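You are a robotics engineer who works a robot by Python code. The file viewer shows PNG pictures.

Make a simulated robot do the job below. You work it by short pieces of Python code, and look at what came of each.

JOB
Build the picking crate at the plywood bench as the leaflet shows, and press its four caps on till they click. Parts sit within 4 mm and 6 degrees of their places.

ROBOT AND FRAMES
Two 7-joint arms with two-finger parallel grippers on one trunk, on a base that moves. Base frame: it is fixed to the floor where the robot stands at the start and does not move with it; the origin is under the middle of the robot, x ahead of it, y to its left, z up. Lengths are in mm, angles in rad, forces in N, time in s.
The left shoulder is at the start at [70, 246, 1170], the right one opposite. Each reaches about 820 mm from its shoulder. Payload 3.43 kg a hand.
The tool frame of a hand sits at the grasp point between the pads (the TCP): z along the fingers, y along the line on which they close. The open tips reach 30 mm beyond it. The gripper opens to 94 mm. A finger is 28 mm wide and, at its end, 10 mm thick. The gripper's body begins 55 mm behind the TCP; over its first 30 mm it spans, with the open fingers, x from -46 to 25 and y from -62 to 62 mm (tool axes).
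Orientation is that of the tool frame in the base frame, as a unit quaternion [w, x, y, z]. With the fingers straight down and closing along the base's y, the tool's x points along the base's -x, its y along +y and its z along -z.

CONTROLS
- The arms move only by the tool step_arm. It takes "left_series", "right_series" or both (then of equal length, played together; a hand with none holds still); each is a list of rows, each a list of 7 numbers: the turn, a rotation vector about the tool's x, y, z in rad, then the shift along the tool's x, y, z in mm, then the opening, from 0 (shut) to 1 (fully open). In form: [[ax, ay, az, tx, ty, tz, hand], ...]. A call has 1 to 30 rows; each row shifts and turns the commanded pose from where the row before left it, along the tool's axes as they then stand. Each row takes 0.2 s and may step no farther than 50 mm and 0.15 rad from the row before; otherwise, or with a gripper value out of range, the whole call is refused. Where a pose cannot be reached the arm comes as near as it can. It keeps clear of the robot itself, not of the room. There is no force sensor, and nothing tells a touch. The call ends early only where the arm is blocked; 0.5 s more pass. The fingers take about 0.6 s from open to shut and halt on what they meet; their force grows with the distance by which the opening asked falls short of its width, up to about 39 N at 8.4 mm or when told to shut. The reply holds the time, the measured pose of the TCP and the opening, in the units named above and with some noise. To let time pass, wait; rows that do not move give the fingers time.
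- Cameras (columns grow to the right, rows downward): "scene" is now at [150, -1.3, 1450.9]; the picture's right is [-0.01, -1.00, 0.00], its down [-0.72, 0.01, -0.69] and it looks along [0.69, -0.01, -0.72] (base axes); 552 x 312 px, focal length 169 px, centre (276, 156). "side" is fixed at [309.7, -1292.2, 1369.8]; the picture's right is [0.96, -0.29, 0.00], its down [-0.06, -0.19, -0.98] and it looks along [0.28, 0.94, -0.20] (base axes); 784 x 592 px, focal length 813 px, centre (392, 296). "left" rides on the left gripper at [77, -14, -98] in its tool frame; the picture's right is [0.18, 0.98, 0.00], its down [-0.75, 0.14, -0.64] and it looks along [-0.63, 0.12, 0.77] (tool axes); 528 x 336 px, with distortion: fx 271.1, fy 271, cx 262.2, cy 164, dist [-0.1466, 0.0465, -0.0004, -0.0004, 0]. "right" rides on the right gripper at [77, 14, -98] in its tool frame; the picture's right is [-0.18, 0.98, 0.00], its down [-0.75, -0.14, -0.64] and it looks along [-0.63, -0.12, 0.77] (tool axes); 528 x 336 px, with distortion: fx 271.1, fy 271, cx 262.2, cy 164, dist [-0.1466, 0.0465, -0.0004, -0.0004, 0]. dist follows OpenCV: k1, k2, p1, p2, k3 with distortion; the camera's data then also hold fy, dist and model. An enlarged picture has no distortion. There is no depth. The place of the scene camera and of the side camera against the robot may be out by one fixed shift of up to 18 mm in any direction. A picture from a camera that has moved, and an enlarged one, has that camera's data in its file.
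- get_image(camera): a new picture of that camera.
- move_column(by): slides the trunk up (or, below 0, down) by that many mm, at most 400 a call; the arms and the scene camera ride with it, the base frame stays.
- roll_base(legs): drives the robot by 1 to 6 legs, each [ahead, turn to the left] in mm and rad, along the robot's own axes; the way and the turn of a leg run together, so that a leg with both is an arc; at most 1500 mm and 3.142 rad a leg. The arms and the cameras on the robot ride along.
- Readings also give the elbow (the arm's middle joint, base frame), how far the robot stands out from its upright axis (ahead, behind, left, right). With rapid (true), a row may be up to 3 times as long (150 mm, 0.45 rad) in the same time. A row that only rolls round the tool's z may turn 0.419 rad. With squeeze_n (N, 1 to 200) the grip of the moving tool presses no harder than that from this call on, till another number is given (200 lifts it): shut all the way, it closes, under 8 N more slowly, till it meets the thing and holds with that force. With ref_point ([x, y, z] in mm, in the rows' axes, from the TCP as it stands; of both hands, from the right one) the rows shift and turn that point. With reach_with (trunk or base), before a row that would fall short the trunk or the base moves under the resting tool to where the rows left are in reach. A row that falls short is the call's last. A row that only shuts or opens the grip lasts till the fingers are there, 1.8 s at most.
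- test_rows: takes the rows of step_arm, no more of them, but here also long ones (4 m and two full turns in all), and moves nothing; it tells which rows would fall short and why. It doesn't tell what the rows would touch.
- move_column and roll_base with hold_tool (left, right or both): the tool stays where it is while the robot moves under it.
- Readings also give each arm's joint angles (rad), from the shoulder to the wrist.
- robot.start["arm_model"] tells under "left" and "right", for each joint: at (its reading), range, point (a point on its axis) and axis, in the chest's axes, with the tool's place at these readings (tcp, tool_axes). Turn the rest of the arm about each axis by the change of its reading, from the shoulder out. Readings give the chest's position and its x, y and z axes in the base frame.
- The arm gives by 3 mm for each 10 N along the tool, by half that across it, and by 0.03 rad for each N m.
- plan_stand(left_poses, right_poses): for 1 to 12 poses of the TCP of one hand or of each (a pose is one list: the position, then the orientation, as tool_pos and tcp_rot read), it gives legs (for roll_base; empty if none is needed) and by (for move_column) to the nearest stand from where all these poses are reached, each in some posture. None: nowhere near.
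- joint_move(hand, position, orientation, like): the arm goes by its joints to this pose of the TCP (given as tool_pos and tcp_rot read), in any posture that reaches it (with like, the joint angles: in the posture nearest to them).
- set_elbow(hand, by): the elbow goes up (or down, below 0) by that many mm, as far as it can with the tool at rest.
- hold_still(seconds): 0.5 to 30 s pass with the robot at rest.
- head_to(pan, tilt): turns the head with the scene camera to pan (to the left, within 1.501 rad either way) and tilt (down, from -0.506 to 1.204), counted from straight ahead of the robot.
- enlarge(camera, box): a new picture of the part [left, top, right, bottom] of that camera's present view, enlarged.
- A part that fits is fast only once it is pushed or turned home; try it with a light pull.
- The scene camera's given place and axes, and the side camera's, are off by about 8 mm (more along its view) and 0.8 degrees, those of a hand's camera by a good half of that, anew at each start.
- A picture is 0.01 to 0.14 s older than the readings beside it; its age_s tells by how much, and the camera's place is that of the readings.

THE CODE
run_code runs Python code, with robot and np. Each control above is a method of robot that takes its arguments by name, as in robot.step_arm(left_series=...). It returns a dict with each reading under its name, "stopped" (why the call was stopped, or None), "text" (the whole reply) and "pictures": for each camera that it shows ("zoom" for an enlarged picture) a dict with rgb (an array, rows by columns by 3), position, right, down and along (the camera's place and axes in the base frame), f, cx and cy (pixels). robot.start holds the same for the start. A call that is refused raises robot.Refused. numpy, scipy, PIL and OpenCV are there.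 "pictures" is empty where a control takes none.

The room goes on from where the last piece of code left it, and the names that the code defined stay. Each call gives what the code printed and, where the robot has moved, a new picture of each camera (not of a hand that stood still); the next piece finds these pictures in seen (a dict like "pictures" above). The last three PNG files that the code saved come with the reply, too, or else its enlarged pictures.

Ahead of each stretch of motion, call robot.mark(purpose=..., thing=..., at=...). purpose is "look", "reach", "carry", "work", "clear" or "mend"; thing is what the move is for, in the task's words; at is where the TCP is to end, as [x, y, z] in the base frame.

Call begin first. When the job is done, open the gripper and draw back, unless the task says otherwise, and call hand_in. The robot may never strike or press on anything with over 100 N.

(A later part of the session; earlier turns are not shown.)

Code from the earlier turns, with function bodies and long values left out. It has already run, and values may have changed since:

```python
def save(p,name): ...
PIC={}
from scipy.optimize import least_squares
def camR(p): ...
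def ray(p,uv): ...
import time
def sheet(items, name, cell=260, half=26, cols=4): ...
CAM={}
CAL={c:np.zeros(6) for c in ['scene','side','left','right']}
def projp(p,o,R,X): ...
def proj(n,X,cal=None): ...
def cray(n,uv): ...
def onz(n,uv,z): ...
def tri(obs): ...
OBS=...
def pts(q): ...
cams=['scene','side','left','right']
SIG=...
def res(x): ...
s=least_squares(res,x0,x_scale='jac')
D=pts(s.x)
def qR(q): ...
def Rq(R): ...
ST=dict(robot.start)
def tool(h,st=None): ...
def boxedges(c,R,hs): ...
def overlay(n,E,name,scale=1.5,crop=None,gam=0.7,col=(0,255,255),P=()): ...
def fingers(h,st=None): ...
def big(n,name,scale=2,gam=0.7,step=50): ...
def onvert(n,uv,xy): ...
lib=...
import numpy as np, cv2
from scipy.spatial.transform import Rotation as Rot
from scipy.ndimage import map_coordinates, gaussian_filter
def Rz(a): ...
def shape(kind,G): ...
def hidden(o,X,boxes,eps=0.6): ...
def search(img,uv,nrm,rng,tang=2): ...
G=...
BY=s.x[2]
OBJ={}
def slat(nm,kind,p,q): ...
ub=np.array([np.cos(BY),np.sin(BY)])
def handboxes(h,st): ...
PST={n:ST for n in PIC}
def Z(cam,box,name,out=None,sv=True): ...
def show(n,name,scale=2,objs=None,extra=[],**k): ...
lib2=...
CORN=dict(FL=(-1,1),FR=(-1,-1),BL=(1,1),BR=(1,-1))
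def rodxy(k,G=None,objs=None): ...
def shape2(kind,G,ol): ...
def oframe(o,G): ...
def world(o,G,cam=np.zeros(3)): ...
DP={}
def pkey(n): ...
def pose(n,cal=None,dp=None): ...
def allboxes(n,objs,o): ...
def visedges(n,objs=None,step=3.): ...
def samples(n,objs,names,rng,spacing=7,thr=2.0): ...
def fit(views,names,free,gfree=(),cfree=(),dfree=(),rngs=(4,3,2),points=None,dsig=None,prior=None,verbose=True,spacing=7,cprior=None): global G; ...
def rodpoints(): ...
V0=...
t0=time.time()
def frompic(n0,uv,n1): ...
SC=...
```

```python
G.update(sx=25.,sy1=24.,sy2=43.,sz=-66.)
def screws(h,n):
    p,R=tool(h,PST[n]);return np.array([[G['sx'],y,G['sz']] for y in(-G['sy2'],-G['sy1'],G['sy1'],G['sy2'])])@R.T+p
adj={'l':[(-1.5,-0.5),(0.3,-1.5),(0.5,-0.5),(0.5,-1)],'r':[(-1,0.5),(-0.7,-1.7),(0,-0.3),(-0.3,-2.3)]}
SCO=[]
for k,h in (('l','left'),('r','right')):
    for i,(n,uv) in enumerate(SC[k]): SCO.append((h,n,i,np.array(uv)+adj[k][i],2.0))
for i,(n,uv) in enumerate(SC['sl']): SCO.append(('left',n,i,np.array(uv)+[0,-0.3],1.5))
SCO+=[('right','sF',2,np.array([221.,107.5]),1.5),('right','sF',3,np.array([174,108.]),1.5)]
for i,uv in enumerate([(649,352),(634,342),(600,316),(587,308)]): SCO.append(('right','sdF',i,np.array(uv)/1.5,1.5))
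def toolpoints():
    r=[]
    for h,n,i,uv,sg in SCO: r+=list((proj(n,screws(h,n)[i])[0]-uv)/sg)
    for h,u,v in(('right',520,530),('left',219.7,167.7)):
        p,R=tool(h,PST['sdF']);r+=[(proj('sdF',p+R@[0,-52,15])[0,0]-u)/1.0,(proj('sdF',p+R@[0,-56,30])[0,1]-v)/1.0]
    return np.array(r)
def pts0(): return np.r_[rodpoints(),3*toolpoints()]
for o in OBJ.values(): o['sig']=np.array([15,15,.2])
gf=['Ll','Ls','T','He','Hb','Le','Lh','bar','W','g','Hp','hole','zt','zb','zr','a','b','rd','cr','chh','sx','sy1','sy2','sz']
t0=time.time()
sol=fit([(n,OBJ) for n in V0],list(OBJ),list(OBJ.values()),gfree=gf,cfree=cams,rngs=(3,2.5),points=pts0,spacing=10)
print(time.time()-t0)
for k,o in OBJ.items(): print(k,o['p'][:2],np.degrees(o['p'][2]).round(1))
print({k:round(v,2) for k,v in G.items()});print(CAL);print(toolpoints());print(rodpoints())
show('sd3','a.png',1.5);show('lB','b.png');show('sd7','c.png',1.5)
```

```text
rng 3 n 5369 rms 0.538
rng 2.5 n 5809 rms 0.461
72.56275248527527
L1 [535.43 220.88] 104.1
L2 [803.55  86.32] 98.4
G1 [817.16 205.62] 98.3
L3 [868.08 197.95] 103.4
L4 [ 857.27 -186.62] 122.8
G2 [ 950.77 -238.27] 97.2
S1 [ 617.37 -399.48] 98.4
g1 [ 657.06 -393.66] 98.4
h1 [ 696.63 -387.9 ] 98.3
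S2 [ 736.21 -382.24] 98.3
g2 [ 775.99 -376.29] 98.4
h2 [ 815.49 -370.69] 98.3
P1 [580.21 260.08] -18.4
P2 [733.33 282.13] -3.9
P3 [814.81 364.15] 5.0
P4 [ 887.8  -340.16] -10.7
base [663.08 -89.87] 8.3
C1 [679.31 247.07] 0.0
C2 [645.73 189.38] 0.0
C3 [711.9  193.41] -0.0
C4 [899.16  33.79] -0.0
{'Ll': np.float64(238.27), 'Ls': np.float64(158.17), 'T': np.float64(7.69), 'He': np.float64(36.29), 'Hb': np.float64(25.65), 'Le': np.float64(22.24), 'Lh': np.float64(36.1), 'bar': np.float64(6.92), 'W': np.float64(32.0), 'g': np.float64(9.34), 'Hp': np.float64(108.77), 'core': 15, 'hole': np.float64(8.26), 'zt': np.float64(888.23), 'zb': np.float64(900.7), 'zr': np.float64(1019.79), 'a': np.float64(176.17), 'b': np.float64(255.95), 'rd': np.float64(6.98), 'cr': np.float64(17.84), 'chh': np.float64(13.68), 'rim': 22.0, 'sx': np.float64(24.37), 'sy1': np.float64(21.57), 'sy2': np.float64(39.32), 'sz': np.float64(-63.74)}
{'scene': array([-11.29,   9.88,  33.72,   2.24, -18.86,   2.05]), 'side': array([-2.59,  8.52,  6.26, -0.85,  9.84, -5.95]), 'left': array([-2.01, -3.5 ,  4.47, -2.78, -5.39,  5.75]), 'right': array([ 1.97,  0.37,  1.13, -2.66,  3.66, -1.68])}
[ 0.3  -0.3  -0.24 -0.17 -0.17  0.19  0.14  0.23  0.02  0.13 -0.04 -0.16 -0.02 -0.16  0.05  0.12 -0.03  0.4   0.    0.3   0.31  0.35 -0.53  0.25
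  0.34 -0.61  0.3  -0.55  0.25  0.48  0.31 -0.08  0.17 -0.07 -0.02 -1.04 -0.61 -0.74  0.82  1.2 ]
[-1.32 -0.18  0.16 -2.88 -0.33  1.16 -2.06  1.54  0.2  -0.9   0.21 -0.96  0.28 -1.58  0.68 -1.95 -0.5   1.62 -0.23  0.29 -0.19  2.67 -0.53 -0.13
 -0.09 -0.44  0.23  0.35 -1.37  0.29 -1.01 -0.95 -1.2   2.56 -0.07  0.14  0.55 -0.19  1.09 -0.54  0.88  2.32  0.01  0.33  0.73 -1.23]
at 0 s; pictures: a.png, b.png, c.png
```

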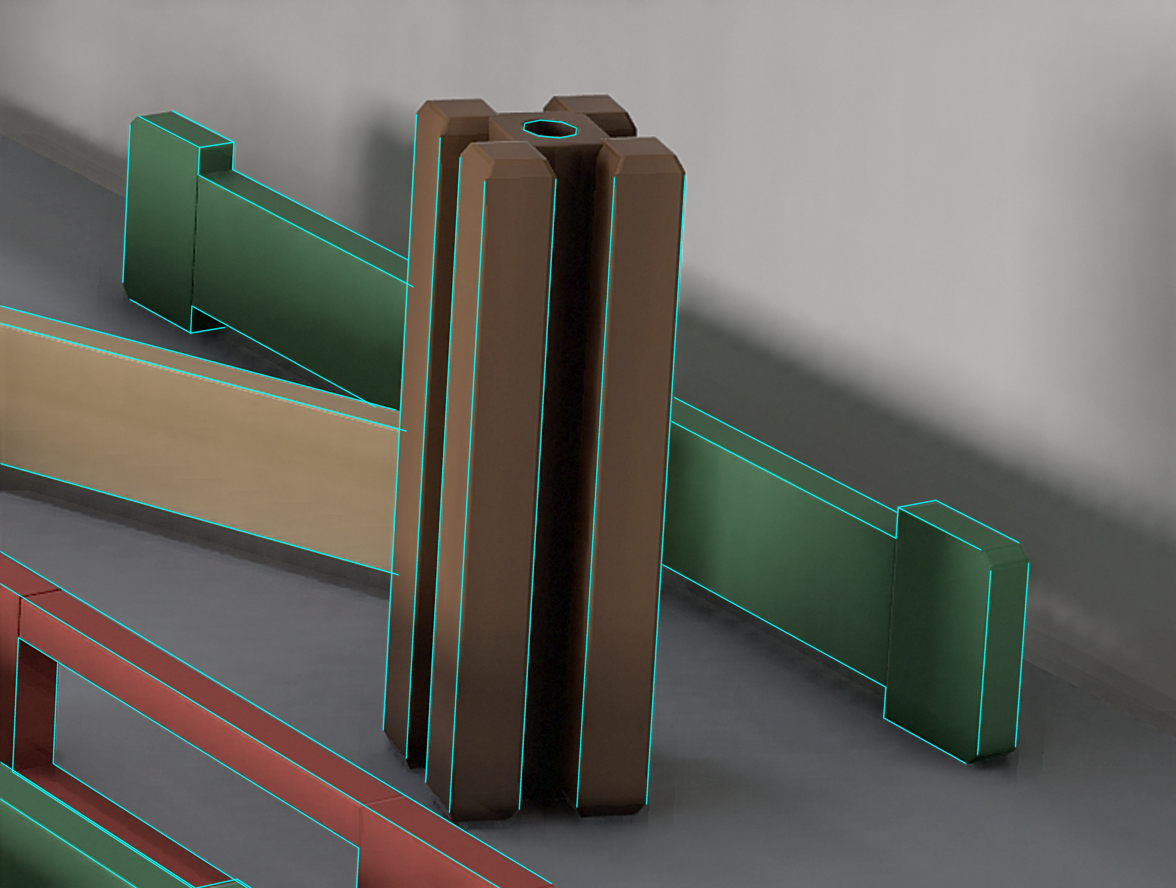

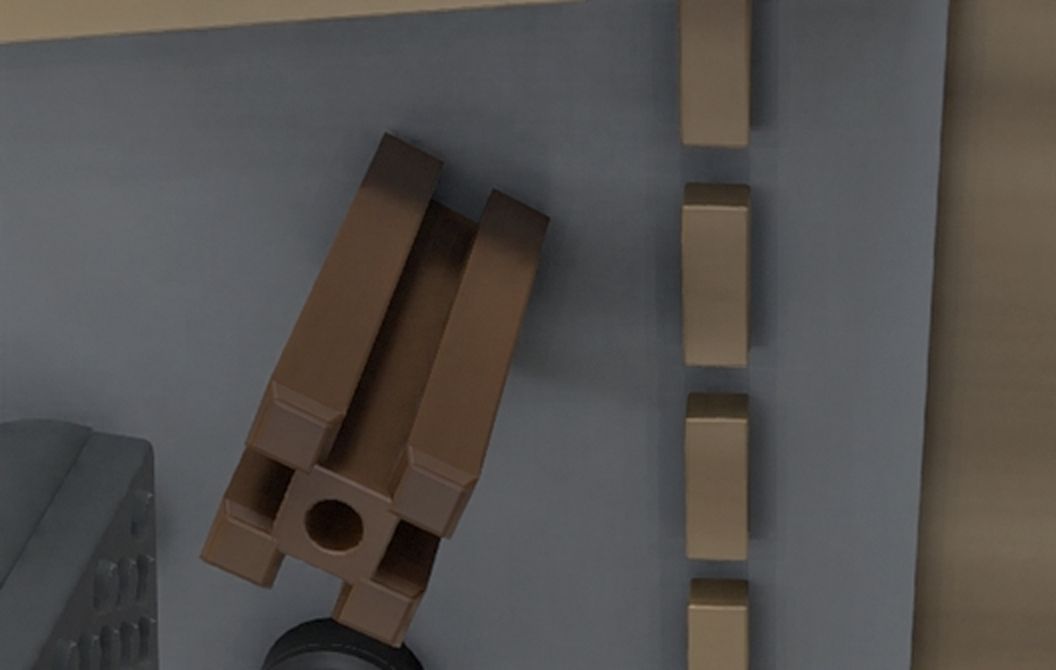

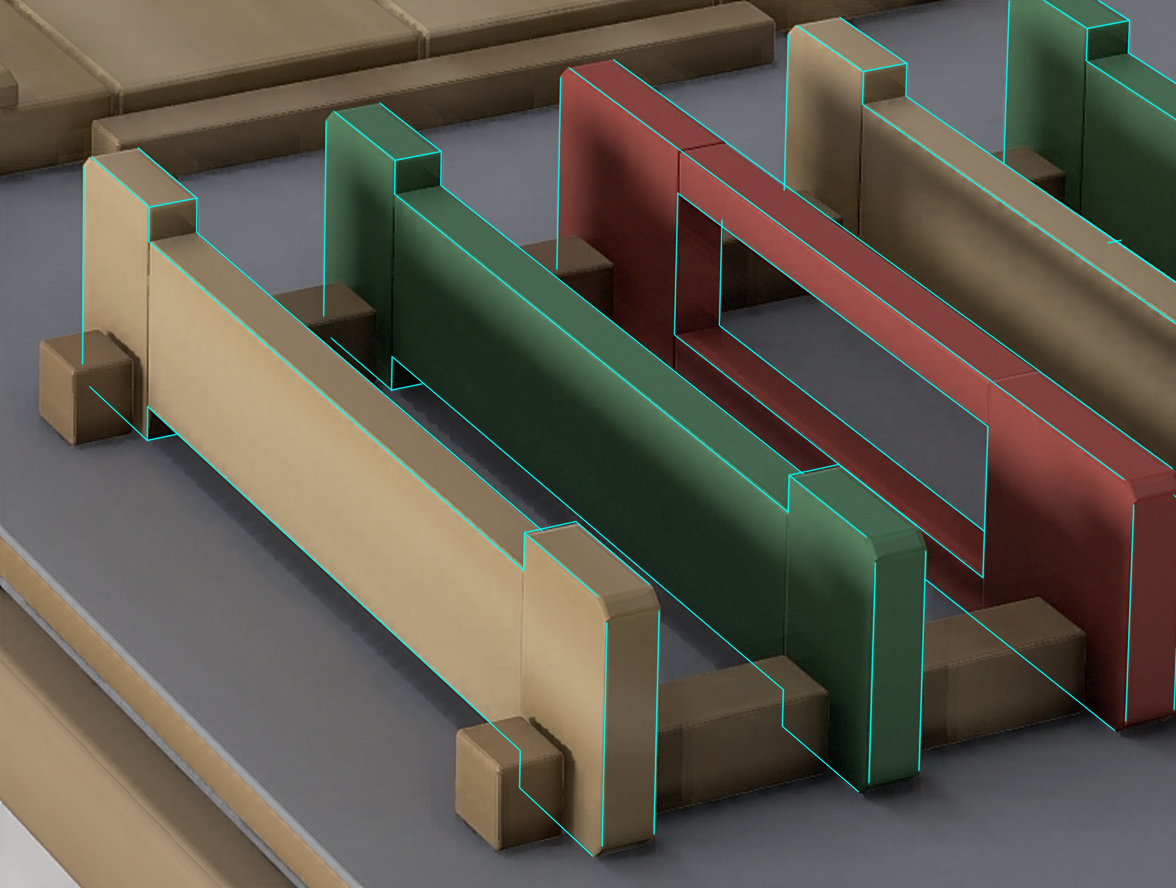

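```python
def handboxes(h,st,own=False):
    p,R=tool(h,st); w=st[h+'_gripper_width'];B=[]
    for sg in(-1,1):
        B.append((p+R@np.array([0,sg*(w/2+5),15]),R,[15,6,16]));B.append((p+R@np.array([0,sg*(w/2+8),-30]),R,[16,9.5,32]))
        B.append((p+R@np.array([0,sg*(w/2+11),-50]),R,[17,12,8]))
    B.append((p+R@np.array([-10,0,-130]),R,[36,53,76]))
    if not own: B.append((p+R@np.array([85,14 if h=='right' else -14,-110]),R,[24,24,24]))
    return B
def allboxes(n,objs,o):
    W={k:world(v,G,o) for k,v in objs.items()}
    return W,sum([w[1] for w in W.values()],[])+handboxes('left',PST[n],CAM[n]=='left')+handboxes('right',PST[n],CAM[n]=='right')
G['core']=16.
t0=time.time()
dk=[('left',0.0),('right',0.0)]
sol=fit([(n,OBJ) for n in V0],list(OBJ),list(OBJ.values()),gfree=gf,cfree=cams,rngs=(4,2.5,2),points=pts0,spacing=10)
print(time.time()-t0)
for k,o in OBJ.items(): print(k,o['p'][:2],np.degrees(o['p'][2]).round(1))
print({k:round(float(v),2) for k,v in G.items()});print(CAL);print(toolpoints());print(rodpoints())
show('lA','a.png');show('lB','b.png');show('rB','c.png')
```

```text
rng 4 n 7654 rms 0.553
rng 2.5 n 7199 rms 0.467
rng 2 n 6961 rms 0.431
137.16023969650269
L1 [535.67 221.1 ] 104.0
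L2 [803.82  86.  ] 98.4
G1 [817.55 205.25] 98.3
L3 [868.47 197.46] 103.4
L4 [ 857.31 -187.49] 122.7
G2 [ 950.79 -239.28] 97.1
S1 [ 617.  -400.2] 98.3
g1 [ 656.76 -394.35] 98.3
h1 [ 696.35 -388.68] 98.3
S2 [ 735.98 -383.07] 98.3
g2 [ 775.76 -377.19] 98.3
h2 [ 815.31 -371.66] 98.3
P1 [580.52 260.21] -18.5
P2 [733.75 281.97] -4.0
P3 [815.27 363.6 ] 4.9
P4 [ 887.72 -341.18] -10.7
base [663.11 -90.17] 8.2
C1 [679.62 246.88] 0.0
C2 [645.98 189.29] 0.0
C3 [712.22 193.21] -0.0
C4 [899.39  33.07] 0.0
{'Ll': 238.56, 'Ls': 158.43, 'T': 7.7, 'He': 36.31, 'Hb': 25.68, 'Le': 22.23, 'Lh': 36.14, 'bar': 6.91, 'W': 32.05, 'g': 9.3, 'Hp': 108.88, 'core': 16.0, 'hole': 8.36, 'zt': 888.02, 'zb': 900.44, 'zr': 1019.68, 'a': 176.33, 'b': 256.42, 'rd': 6.99, 'cr': 17.83, 'chh': 14.13, 'rim': 22.0, 'sx': 24.54, 'sy1': 21.65, 'sy2': 39.46, 'sz': -63.89}
{'scene': array([-12.36,   9.98,  33.34,   2.28, -17.09,   2.91]), 'side': array([-3.57,  8.58,  4.62, -0.88, 10.74, -5.5 ]), 'left': array([-2.08, -3.67,  4.03, -3.43, -4.55,  5.44]), 'right': array([ 2.04,  0.32,  0.69, -1.89,  2.62, -1.45])}
[ 0.44 -0.22 -0.08 -0.11 -0.21  0.18 -0.13  0.18  0.02  0.15 -0.17 -0.13 -0.07 -0.16  0.15  0.1   0.52  0.52  0.32  0.43  0.01  0.5  -1.08  0.42
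  0.43 -0.77  0.33 -0.69  0.22  0.37  0.23 -0.19 -0.03 -0.21 -0.27 -1.18 -0.23 -0.96  0.28  1.51]
[-1.37 -0.21  0.21 -2.94 -0.94  2.26 -1.6   1.54  0.29 -0.93  0.11 -0.97  0.07 -0.5   0.9  -2.1  -0.69  1.75  0.07  0.27 -0.65  3.04 -0.57  0.09
  0.03 -0.47  0.02  0.86 -1.46  0.18 -1.13 -1.02 -1.34  2.43 -0.04  0.05  0.32 -0.2   0.88 -0.73  0.8   2.34  0.07  0.47  0.37 -0.81]
at 0 s; pictures: a.png, b.png, c.png
```

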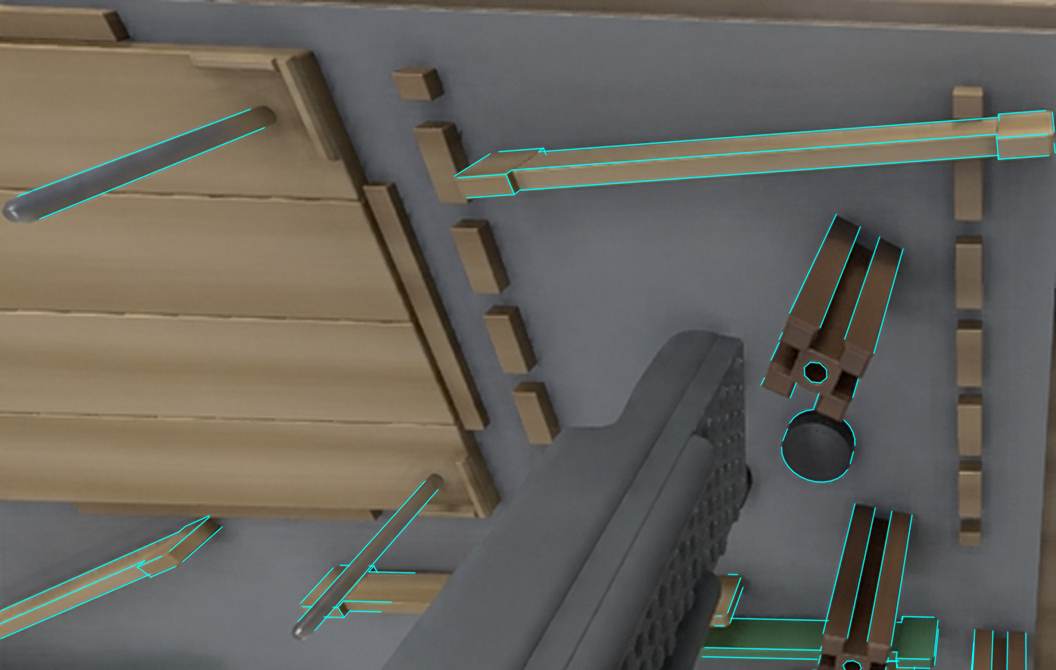

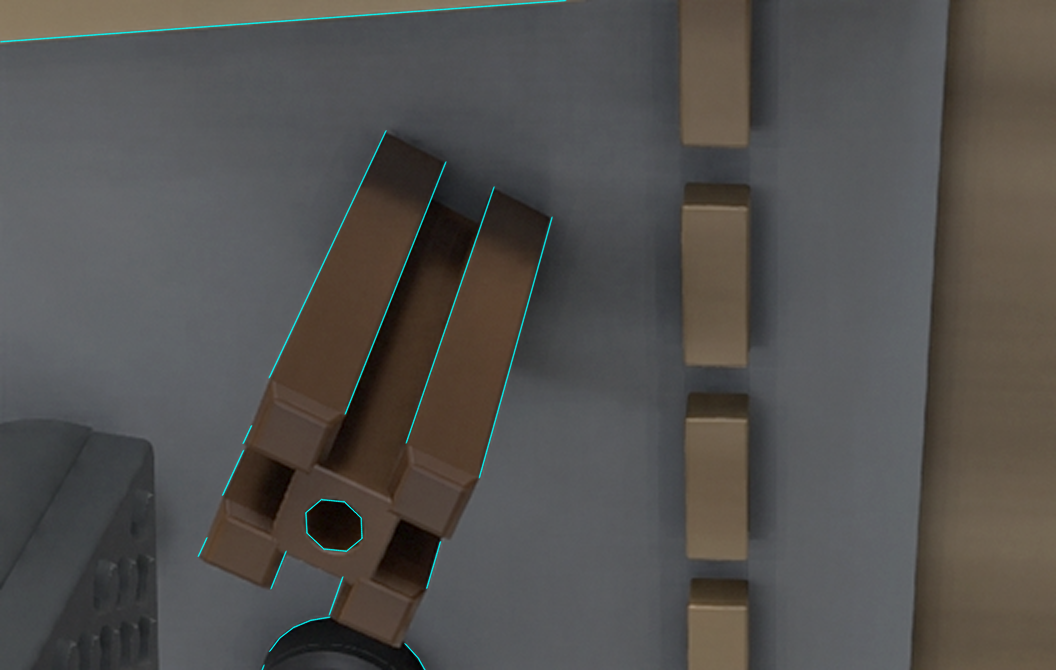

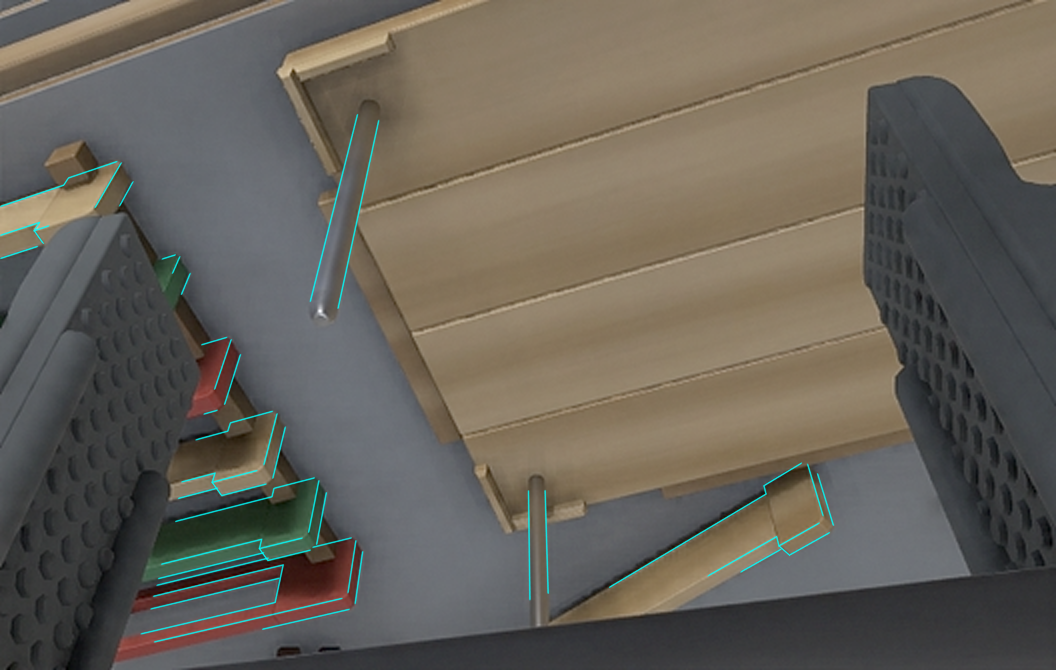

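```python
Z('side',[420,200,700,300],'sdW',sv=False);Z('scene',[240,45,378,123],'sW',sv=False);Z('side',[600,440,784,592],'sdX',sv=False)
big('sdW','a.png',1.5);big('sW','b.png',2);big('sdX','c.png',1.5)
```

```text
at 0 s; pictures: a.png, b.png, c.png
```

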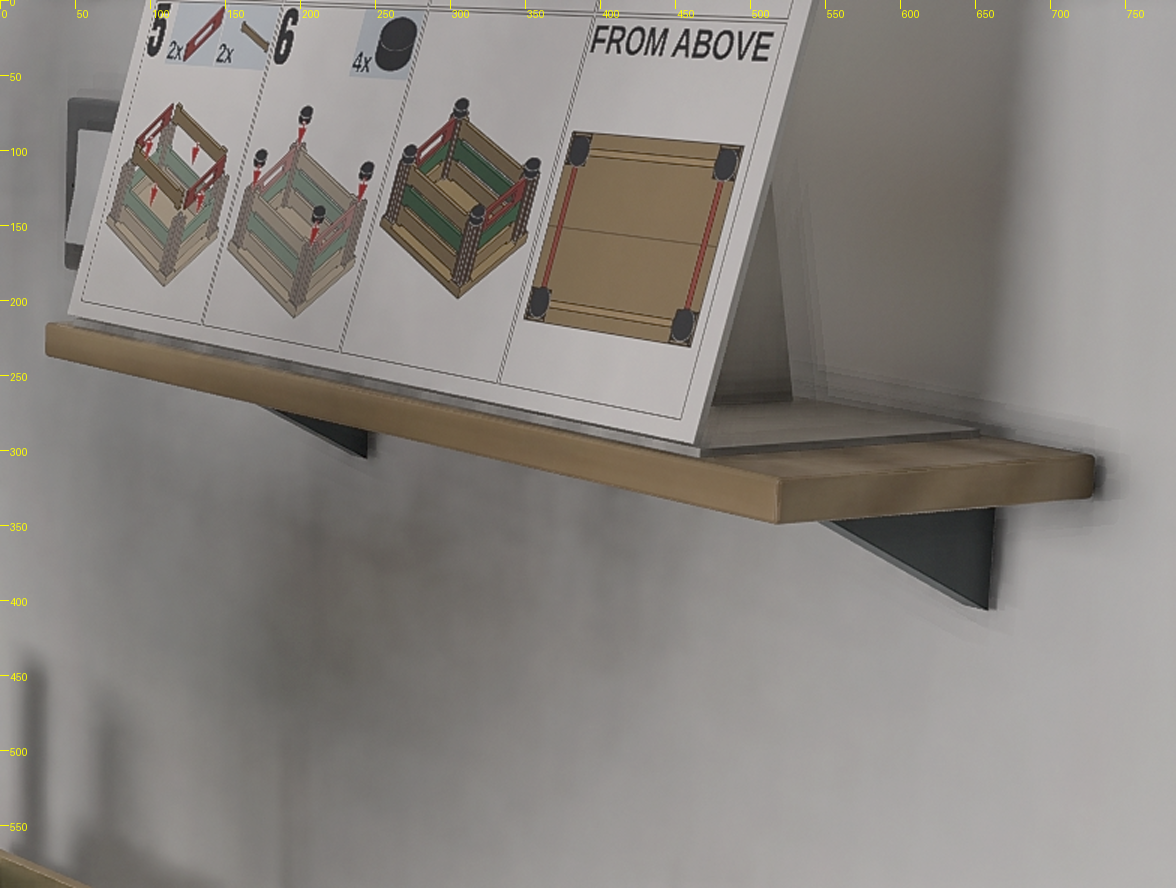

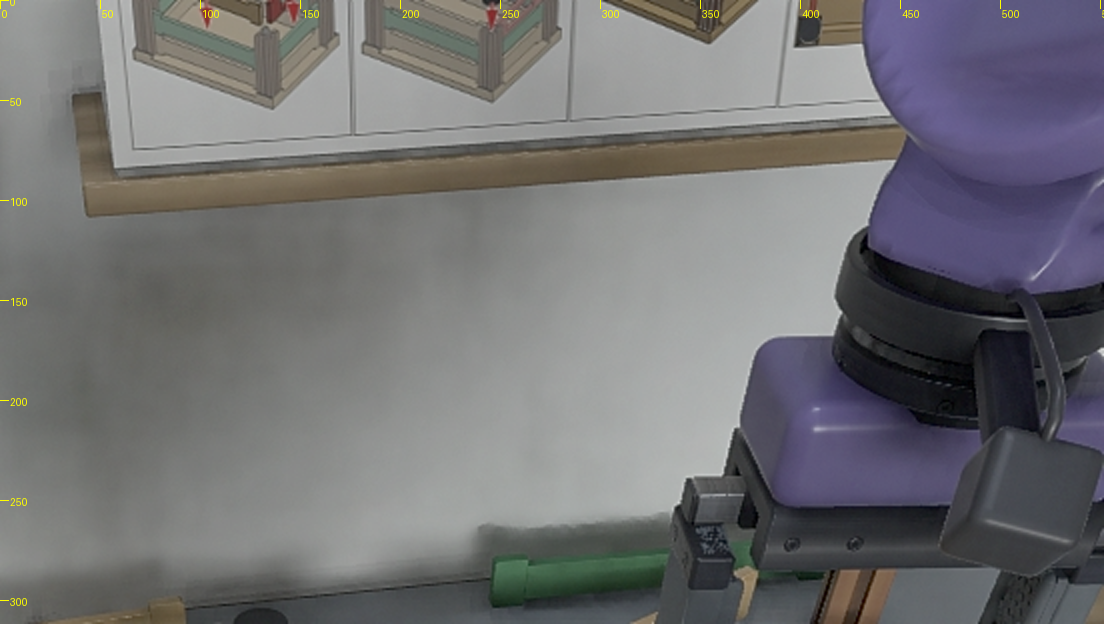

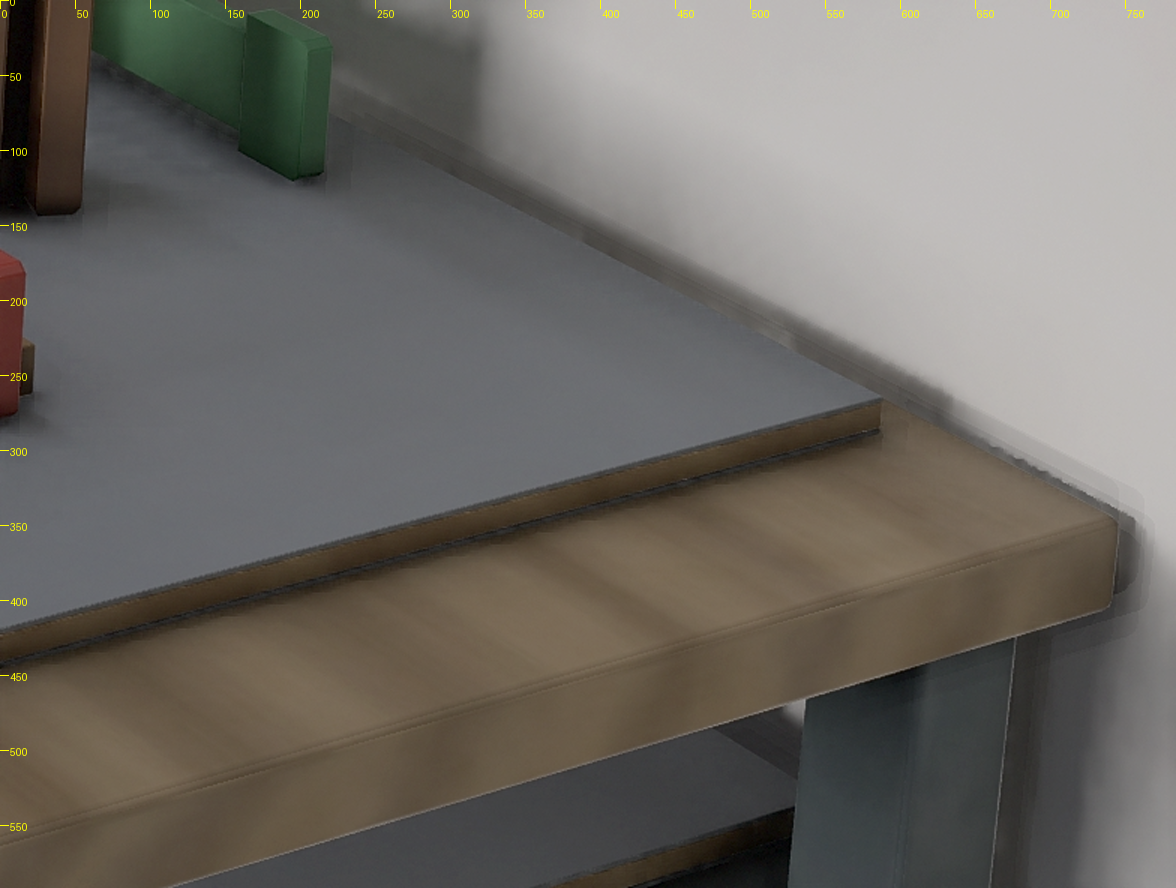

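```python
BC=OBJ['base']['p'][:2].copy();BY=OBJ['base']['p'][2];RB=Rz(BY)
def toB(p): p=np.array(p,float); return np.r_[(p[:2]-BC)@RB[:2,:2],p[2:]]
def frB(p): p=np.array(p,float); return np.r_[RB[:2,:2]@p[:2]+BC,p[2:]]
a=tri([('sdW',np.array([46,355])/1.5),('sW',(44,108))]);print('shelf FL bottom',toB(a[0]),a[1])
b=tri([('sdW',np.array([46,323])/1.5),('sW',(42,92))]);print('shelf FL top',toB(b[0]),b[1])
print('shelf FR top',toB(onz('sdW',np.array([778,478])/1.5,b[0][2])),'BR',toB(onz('sdW',np.array([1095,455])/1.5,b[0][2])),'BL',toB(onz('sW',(36,47),b[0][2])))
def onu(n,uv,u):
    o,d=cray(n,uv);ob=toB(o);db=RB.T@d;return ob+db*(u-ob[0])/db[0]
print('mat BR',toB(onz('sdX',np.array([880,399])/1.5,888)),'bench BR',toB(onz('sdX',np.array([1116,518])/1.5,880)))
print('mat FR',toB(onz('sD',(522,268),888)),'mat FL',toB(onz('sE',(65,298),888)))
print('bench front',toB(onz('s_scene',(171.5,203),880)),toB(onz('s_scene',(427,169),880)))
for uv in[(989,609),(368,458)]: print('bracket',onu('sdW',np.array(uv)/1.5,335))
for k,o in OBJ.items(): print(k,toB(o['p'][:2]),np.degrees(o['p'][2]-BY).round(1))
print(toB([0,0]))
Z('side',[0,0,400,300],'sdR',sv=False);big('sdR','a.png',1.5)
```

```text
shelf FL bottom [ 181.05  169.2  1185.32] [0.06 0.06]
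shelf FL top [ 180.83  169.33 1199.22] [0.01 0.01]
shelf FR top [ 183.24 -306.81 1199.22] BR [ 313.15 -308.38 1199.22] BL [ 311.23  169.76 1199.22]
mat BR [ 294.06 -450.98  888.  ] bench BR [ 308.87 -501.    880.  ]
mat FR [-124.56 -449.65  888.  ] mat FL [-124.66  450.14  888.  ]
bench front [-133.46  500.07  880.  ] [-136.69 -489.67  880.  ]
bracket [ 335.   -243.32 1134.56]
bracket [ 335.    147.01 1134.19]
L1 [-81.49 326.33] 95.8
L2 [164.52 154.17] 90.1
G1 [195.21 270.22] 90.0
L3 [244.48 255.2 ] 95.1
L4 [ 178.23 -124.17] 114.5
G2 [ 263.32 -188.82] 88.8
S1 [ -90.09 -300.22] 90.0
g1 [ -49.91 -300.13] 90.0
h1 [  -9.91 -300.19] 90.0
S2 [  30.12 -300.32] 90.0
g2 [  70.33 -300.22] 90.0
h2 [ 110.25 -300.41] 90.0
P1 [-31.49 358.6 ] -26.8
P2 [123.28 358.16] -12.3
P3 [215.66 427.26] -3.3
P4 [ 186.29 -280.62] -18.9
base [0. 0.] 0.0
C1 [ 64.67 331.2 ] -8.2
C2 [ 23.12 279.03] -8.2
C3 [ 89.24 273.4 ] -8.2
C4 [251.51  88.08] -8.2
[-643.33  184.33]
at 0 s; pictures: a.png
```

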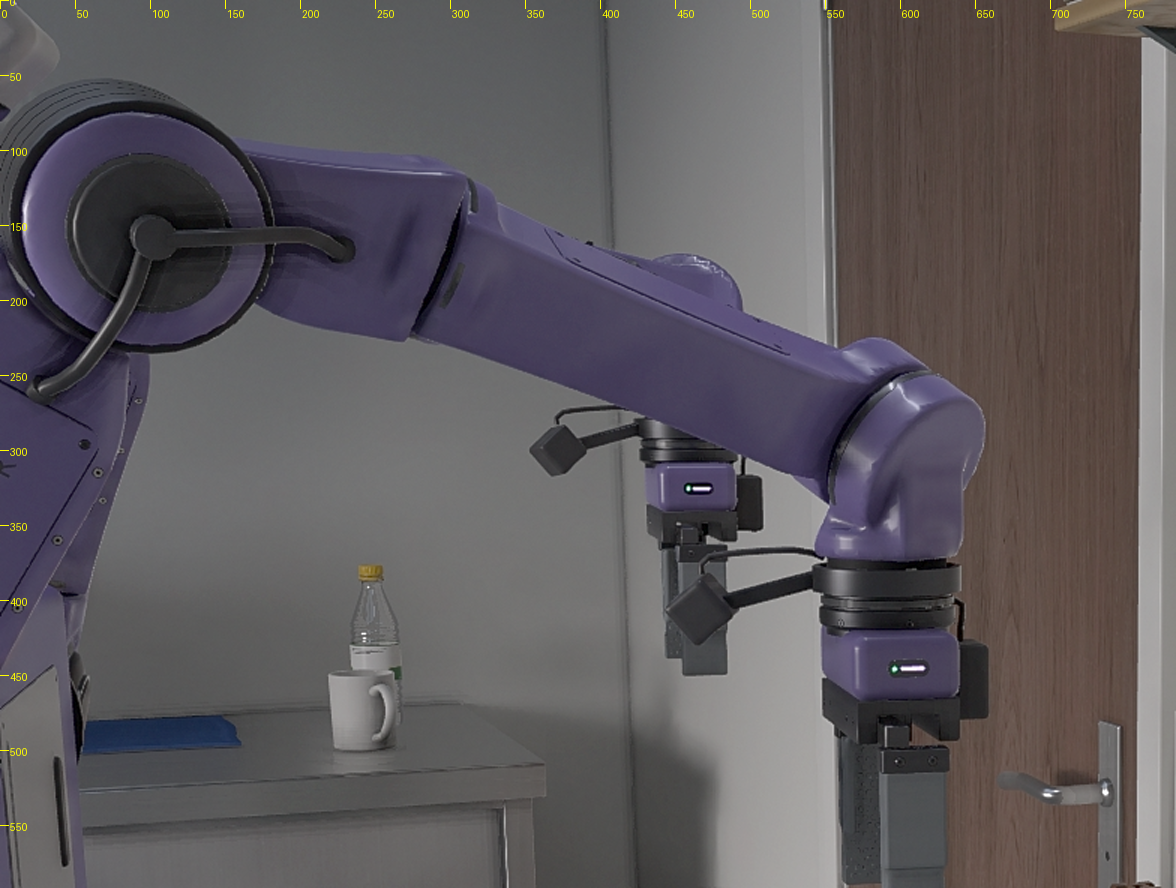

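```python
lib3=r'''
AM=robot.start['arm_model']
def fk(h,q):
    m=AM[h];R=np.eye(3);t=np.zeros(3);P=[];A=[]
    for i in range(7):
        p=R@np.array(m['point'][i])+t;a=R@np.array(m['axis'][i]);a=a/np.linalg.norm(a);P.append(p);A.append(a)
        Ri=Rot.from_rotvec(a*(q[i]-m['at'][i])).as_matrix();R=Ri@R;t=Ri@(t-p)+p
    return R@np.array(m['tcp'])+t,R@np.array(m['tool_axes']).T,np.array(P),np.array(A)
def ik(h,p,R,q0,it=60,elz=None):
    """p,R in chest axes; least joint motion from q0"""
    q=np.array(q0,float);lo,hi=np.array(AM[h]['range']).T
    for _ in range(it):
        t,Rt,P,A=fk(h,q);e=np.r_[(p-t)/300,Rot.from_matrix(R@Rt.T).as_rotvec()]
        if np.abs(e).max()<2e-4: break
        J=np.vstack([np.cross(A,t-P).T/300,A.T]);w=np.ones(7)
        for _2 in range(2):
            Jw=J*w;dq=w*(Jw.T@np.linalg.solve(Jw@Jw.T+4e-4*np.eye(6),e))
            bad=((q+dq>hi-.02)&(dq>0))|((q+dq<lo+.02)&(dq<0))
            if not bad.any(): break
            w=np.where(bad,0.02,w)
        q=np.clip(q+dq*min(1,0.25/np.abs(dq).max()),lo+.01,hi-.01)
    t,Rt,P,A=fk(h,q)
    return q,np.linalg.norm(p-t),np.linalg.norm(Rot.from_matrix(R@Rt.T).as_rotvec()),P
R0=np.diag([-1.,1,-1])
def ori(yaw=0,tilt=0,lean=0):
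    """bench axes, degrees. yaw 0: camera towards the robot. tilt: about the closing line, wrist to the camera's side. lean: about the tool's x"""
    return RB@Rz(np.radians(yaw))@R0@Rot.from_rotvec([0,-np.radians(tilt),0]).as_matrix()@Rot.from_rotvec([np.radians(lean),0,0]).as_matrix()
def chest(st=None):
    st=st or ST;return np.array(st['chest position'],float),np.array(st['chest axes'],float).T
'''
open('lib3.py','w').write(lib3);exec(lib3)
print(RB.T@ori(0,25),RB.T@ori(90,0,10),RB.T@ori(-90,0,10),sep='\n')
q=np.array(AM['right']['at'])
for e in [0.035,0.2,0.4,0.6]:
    q[3]=e;P=fk('right',q)[2];print(e,np.linalg.norm(P[5]-P[1]))
def PZ(u,v,z,R): return [float(x) for x in frB([u,v,z])]+Rq(R)
Lp=[PZ(216,427,990,ori(-3)),PZ(244.5,255,931,ori(-85)),PZ(-88,-128,1135,ori(0)),PZ(251,88,920,ori(0,20)),PZ(-81,326,931,ori(-84))]
Rp=[PZ(263,-189,931,ori(89,0,8)),PZ(186,-281,985,ori(-19,25)),PZ(0,128,1070,ori(0)),PZ(-90,-300,931,ori(90))]
r=robot.plan_stand(left_poses=Lp,right_poses=Rp);print(r['text'])
print(robot.test_rows(left_series=[[0,0,0,0,0,100,1]])['text'])
# wrist model against the picture
def circ(c,n,r,N=24):
    n=np.array(n,float)/np.linalg.norm(n);a=np.cross(n,[0.3,0.2,1]);a/=np.linalg.norm(a);b=np.cross(n,a);T=np.linspace(0,2*np.pi,N+1);X=c+r*(np.outer(np.cos(T),a)+np.outer(np.sin(T),b));return list(zip(X[:-1],X[1:]))
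def armviz(n):
    E=[];o,_=pose(n);c,Rc=chest(PST[n])
    for h in('left','right'):
        P=fk(h,PST[n][h+'_joint angles'])[2]@Rc.T+c
        for X,rr in((P[5],50),(P[3],65),((P[5]+P[4])/2,38),(P[4],42)): E+=circ(X,X-o,rr)
    return E
Z('scene',[300,0,440,140],'sWr',sv=False)
overlay('sdR',armviz('sdR'),'a.png',1.5);overlay('sWr',armviz('sWr'),'b.png',2)
p,R=tool('right')
for uv in[(314,187),(244,113),(328,31),(400,115)]:
    o,d=cray('sdF',np.array(uv)/1.5);ol=(o-p)@R;dl=d@R;print('cam corner',ol+dl*(14-ol[1])/dl[1])
for uv in[(570,216),(713,265),(815,85),(660,42)]:
    o,d=cray('sF',np.array(uv)/2);ol=(o-p)@R;dl=d@R;print('cam corner scene',ol+dl*(85-ol[0])/dl[0])
for uv in[(298,254),(330,158),(272,20),(882,25),(790,252)]:
    o,d=cray('sF',np.array(uv)/2);ol=(o-p)@R;dl=d@R;print('plate',ol+dl*(24.5-ol[0])/dl[0])
```

```text
[[-0.91 -0.    0.42]
 [ 0.    1.   -0.  ]
 [-0.42  0.   -0.91]]
[[-0.   -0.98  0.17]
 [-1.    0.   -0.  ]
 [ 0.   -0.17 -0.98]]
[[-0.    0.98 -0.17]
 [ 1.    0.   -0.  ]
 [ 0.   -0.17 -0.98]]
0.035 624.9935245808424
0.2 626.8682740344332
0.4 623.4539507962714
0.6 613.8428075868369
legs: None
by: None
every row is in reach
cam corner [ 87.79  14.   -95.05]
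cam corner [ 102.26   14.   -111.41]
cam corner [  83.79   14.   -128.74]
cam corner [  68.79   14.   -110.29]
cam corner scene [  85.     30.55 -101.15]
cam corner scene [ 85.     4.81 -91.87]
cam corner scene [  85.      1.75 -122.83]
cam corner scene [  85.     27.18 -129.98]
plate [ 24.5   47.01 -55.16]
plate [ 24.5   46.02 -75.79]
plate [  24.5    63.   -103.09]
plate [  24.5   -44.74 -100.59]
plate [ 24.5  -47.77 -54.18]
at 0 s; pictures: scene, side, a.png, b.png
```

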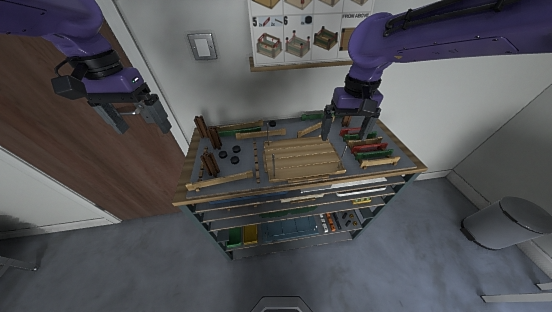

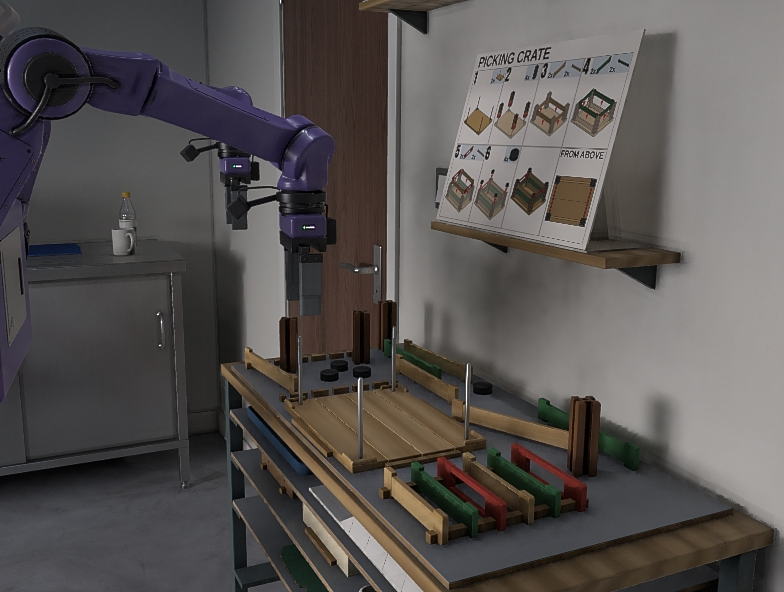

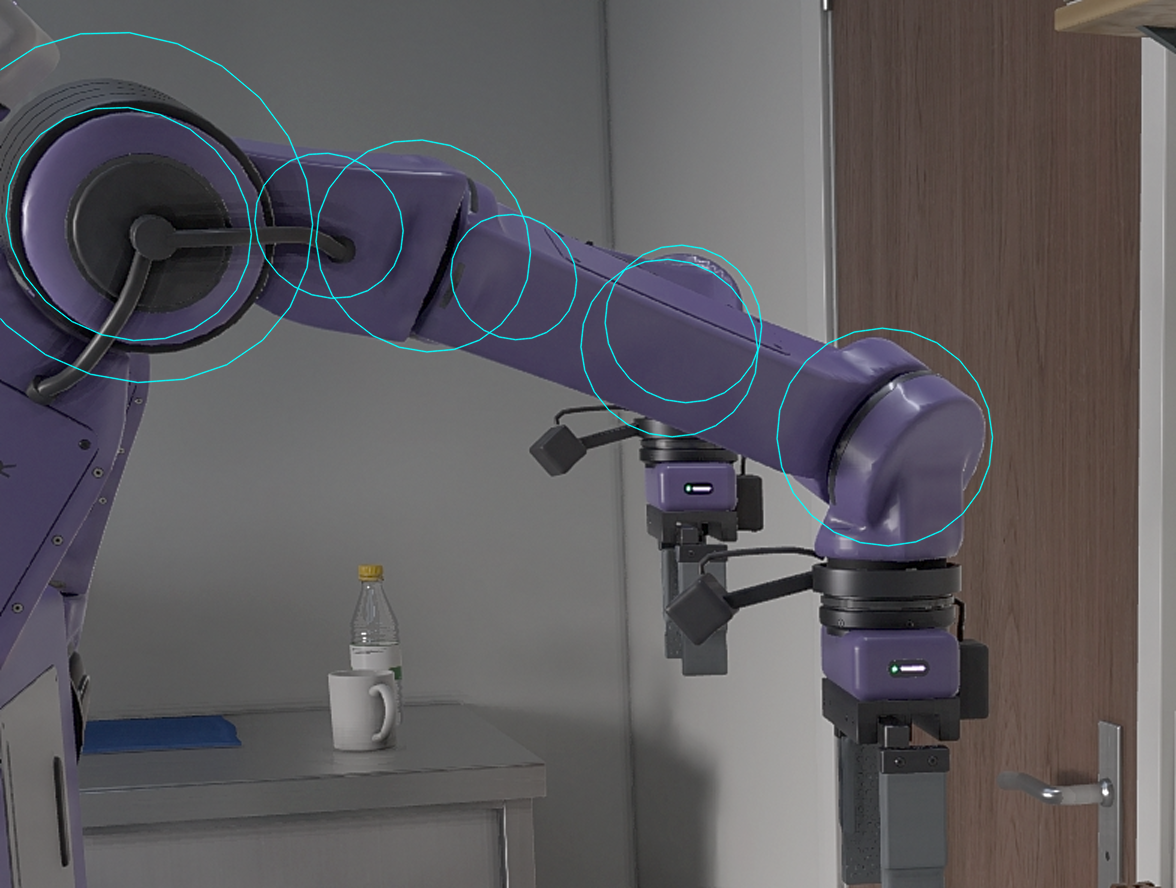

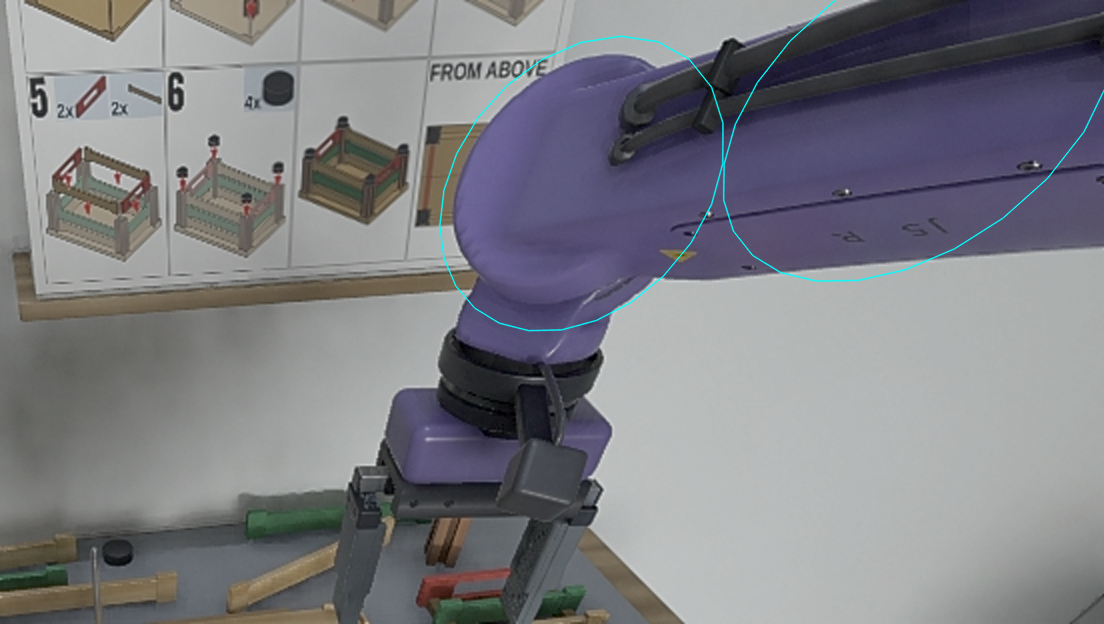

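```python
def after(legs,x=0,y=0,h=0):
    for a,t in legs:
        if abs(t)<1e-6: x+=a*np.cos(h);y+=a*np.sin(h)
        else: r=a/t;x+=r*(np.sin(h+t)-np.sin(h));y+=-r*(np.cos(h+t)-np.cos(h))
        h+=t
    return x,y,h
def ps(**k):
    r=robot.plan_stand(**k)
    if r.get('legs') is None: return None
    x,y,h=after(r['legs']);return toB([x,y]),round(np.degrees(h-BY),1),r['by']
for i,p in enumerate(Lp): print('L',i,ps(left_poses=[p]))
for i,p in enumerate(Rp): print('R',i,ps(right_poses=[p]))
print(ps(left_poses=Lp));print(ps(right_poses=Rp))
for u in(270,290,310,330,360): print(u,ps(right_poses=[PZ(u,-189,931,ori(89,0,0))]))
```

```text
L 0 (array([-484.15,  237.1 ]), np.float64(-38.3), 0.0)
L 1 (array([-431.3 ,   77.98]), np.float64(-38.2), 0.0)
L 2 (array([-442.17,    3.62]), np.float64(-8.2), 0.0)
L 3 (array([-431.3 ,   77.98]), np.float64(-23.3), 0.0)
L 4 (array([-643.33,  184.33]), np.float64(-8.2), 0.0)
R 0 (array([-431.3 ,   77.98]), np.float64(21.8), 0.0)
R 1 (array([-431.3 ,   77.98]), np.float64(6.8), 0.0)
R 2 (array([-484.15,  237.1 ]), np.float64(-8.2), 0.0)
R 3 (array([-569.1 ,  173.57]), np.float64(-8.2), 0.0)
(array([-442.17,    3.62]), np.float64(-38.2), -200.0)
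(array([-431.3 ,   77.98]), np.float64(21.8), 0.0)
270 (array([-431.3 ,   77.98]), np.float64(51.7), 0.0)
290 (array([-442.17,    3.62]), np.float64(51.7), 0.0)
310 (array([-442.17,    3.62]), np.float64(51.7), 0.0)
330 (array([-442.17,    3.62]), np.float64(51.7), 0.0)
360 (array([-442.17,    3.62]), np.float64(51.7), 0.0)
at 0 s; pictures: scene, side
```

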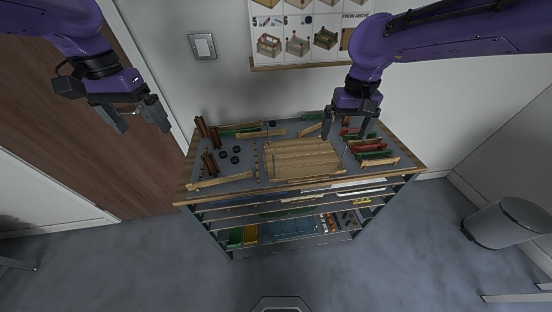

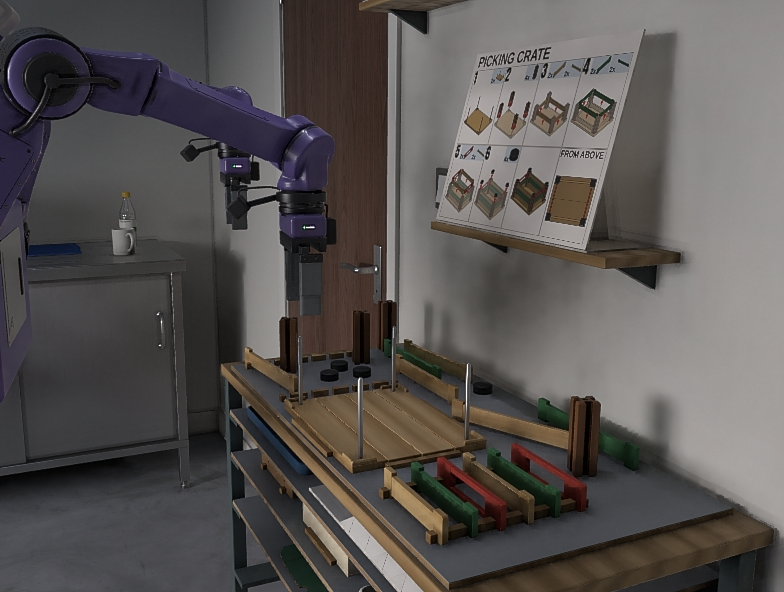

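```python
def rowsfrom(p,R,seq):
    rows=[]
    for q,Q,g in seq:
        rows.append([float(x) for x in np.r_[Rot.from_matrix(R.T@Q).as_rotvec(),R.T@(q-p),g]]);p,R=q,Q
    return rows
def emu(h,poses,u0=-425,v0=50,dz=0):
    p,R=tool(h);seq=[(np.array([u-u0,v-v0,z-dz]),RB.T@Q,0.5) for u,v,z,Q in poses]
    return robot.test_rows(**{h+'_series':rowsfrom(p,R,seq)})['text']
for dz in(0,-70):
    print('dz',dz)
    print('P3',emu('left',[(216,427,1100,ori(-3)),(216,427,995,ori(-3))],dz=dz))
    print('L3',emu('left',[(150,255,1050,ori(-85)),(244.5,255,931,ori(-85))],dz=dz))
    print('L3b',emu('left',[(150,255,1050,ori(95)),(244.5,255,931,ori(95))],dz=dz))
    print('FR',emu('left',[(-88,128,1135,ori(0)),(-88,-128,1135,ori(0)),(-88,-128,1000,ori(0))],dz=dz))
    print('BL',emu('left',[(88,128,1135,ori(0)),(88,128,1000,ori(0))],dz=dz))
    print('C4',emu('left',[(150,88,1000,ori(0,25)),(251,88,920,ori(0,20))],dz=dz))
    print('G2',emu('right',[(150,-189,1000,ori(89,0,20)),(263,-189,931,ori(89,0,8))],dz=dz))
    print('G2b',emu('right',[(150,-189,1000,ori(-91,0,-20)),(263,-189,931,ori(-91,0,-8))],dz=dz))
    print('P4',emu('right',[(186,-281,985,ori(-19,25)),(88,-128,1135,ori(0,25)),(88,-128,1000,ori(0,25))],dz=dz))
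    print('S',emu('right',[(-90,-300,931,ori(90)),(0,128,1070,ori(0)),(0,128,943,ori(0))],dz=dz))
```

```text
dz 0
P3 every row is in reach
L3 every row is in reach
L3b every row is in reach
FR every row is in reach
BL every row is in reach
C4 every row is in reach
G2 every row is in reach
G2b every row is in reach
P4 every row is in reach
S every row is in reach
dz -70
P3 every row is in reach
L3 every row is in reach
L3b every row is in reach
FR left hand would fall short: row 2, 3 (row 2: the arm would meet the other arm; short by 41.0 mm and 0.0 rad; another posture of the arm reaches the last pose; with reach_with the robot looks for a place from which the rows are in reach)
BL every row is in reach
C4 every row is in reach
G2 every row is in reach
G2b every row is in reach
P4 every row is in reach
S every row is in reach
at 0 s; pictures: scene, side
```

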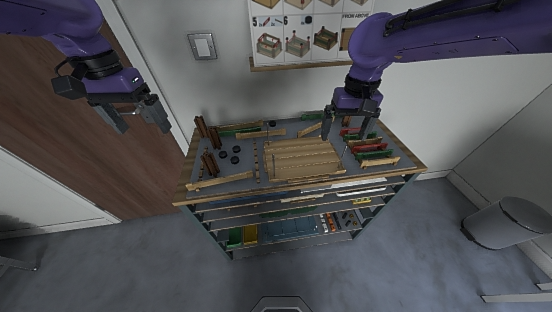

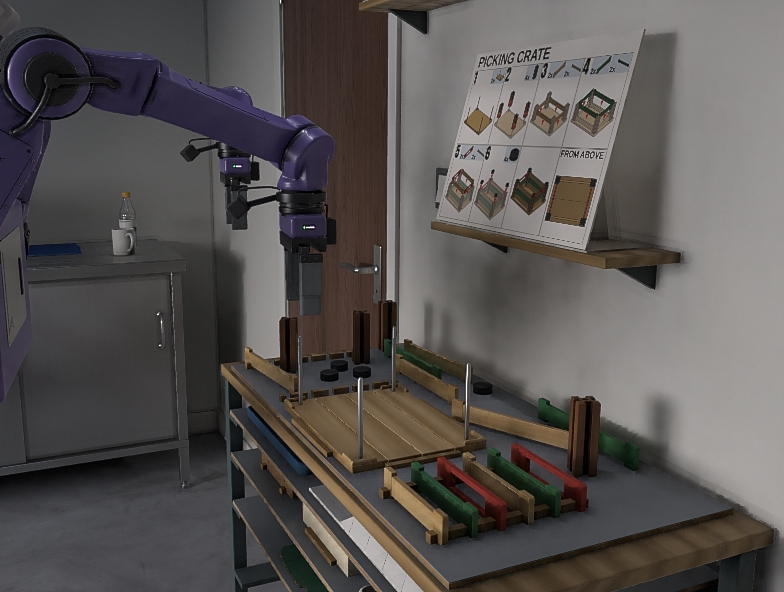

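```python
tgt=frB([-428,50])
def f(x):
    a=after([(x[0],x[1]),(x[0],x[2])]);return [a[0]-tgt[0],a[1]-tgt[1],300*(a[2]-BY)]
x=least_squares(f,[120,-.8,.9]).x;legs=[[float(x[0]),float(x[1])],[float(x[0]),float(x[2])]];print(legs)
for i in range(2):
    for fr in np.linspace(0.2,1,5):
        X,Y,H=after(legs[:i]+[(legs[i][0]*fr,legs[i][1]*fr)])
        print(toB([X,Y]),round(np.degrees(H-BY)),[toB((Rz(H)@tool(h)[0])[:2]+[X,Y]) for h in('left','right')])
```

```text
[[132.1360079570755, -0.8992424931445444], [132.1360079570755, 1.043142709274408]]
[-617.65  178.21] -19 [array([-46.75, 330.19]), array([-172.93, -150.54])]
[-593.49  167.6 ] -29 [array([ -4.6 , 215.01]), array([-214.75, -235.4 ])]
[-571.61  152.84] -39 [array([16.25, 94.14]), array([-271.07, -311.41])]
[-552.73  134.41] -49 [array([ 15.16, -28.51]), array([-340.08, -376.12])]
[-537.44  112.89] -60 [array([  -7.86, -148.98]), array([-419.55, -427.44])]
[-521.86   91.61] -48 [array([ 50.48, -54.9 ]), array([-294.61, -412.59])]
[-502.21   74.01] -36 [array([88.06, 49.22]), array([-175.46, -372.18])]
[-479.33   60.87] -24 [array([103.27, 158.87]), array([ -67.25, -307.97])]
[-454.24   52.75] -12 [array([ 95.43, 269.3 ]), array([  25.3 , -222.75])]
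[-428.   50.] 0 [array([ 64.9, 375.7]), array([  98.2, -120.2])]
at 0 s; pictures: none, as the robot has not moved
```

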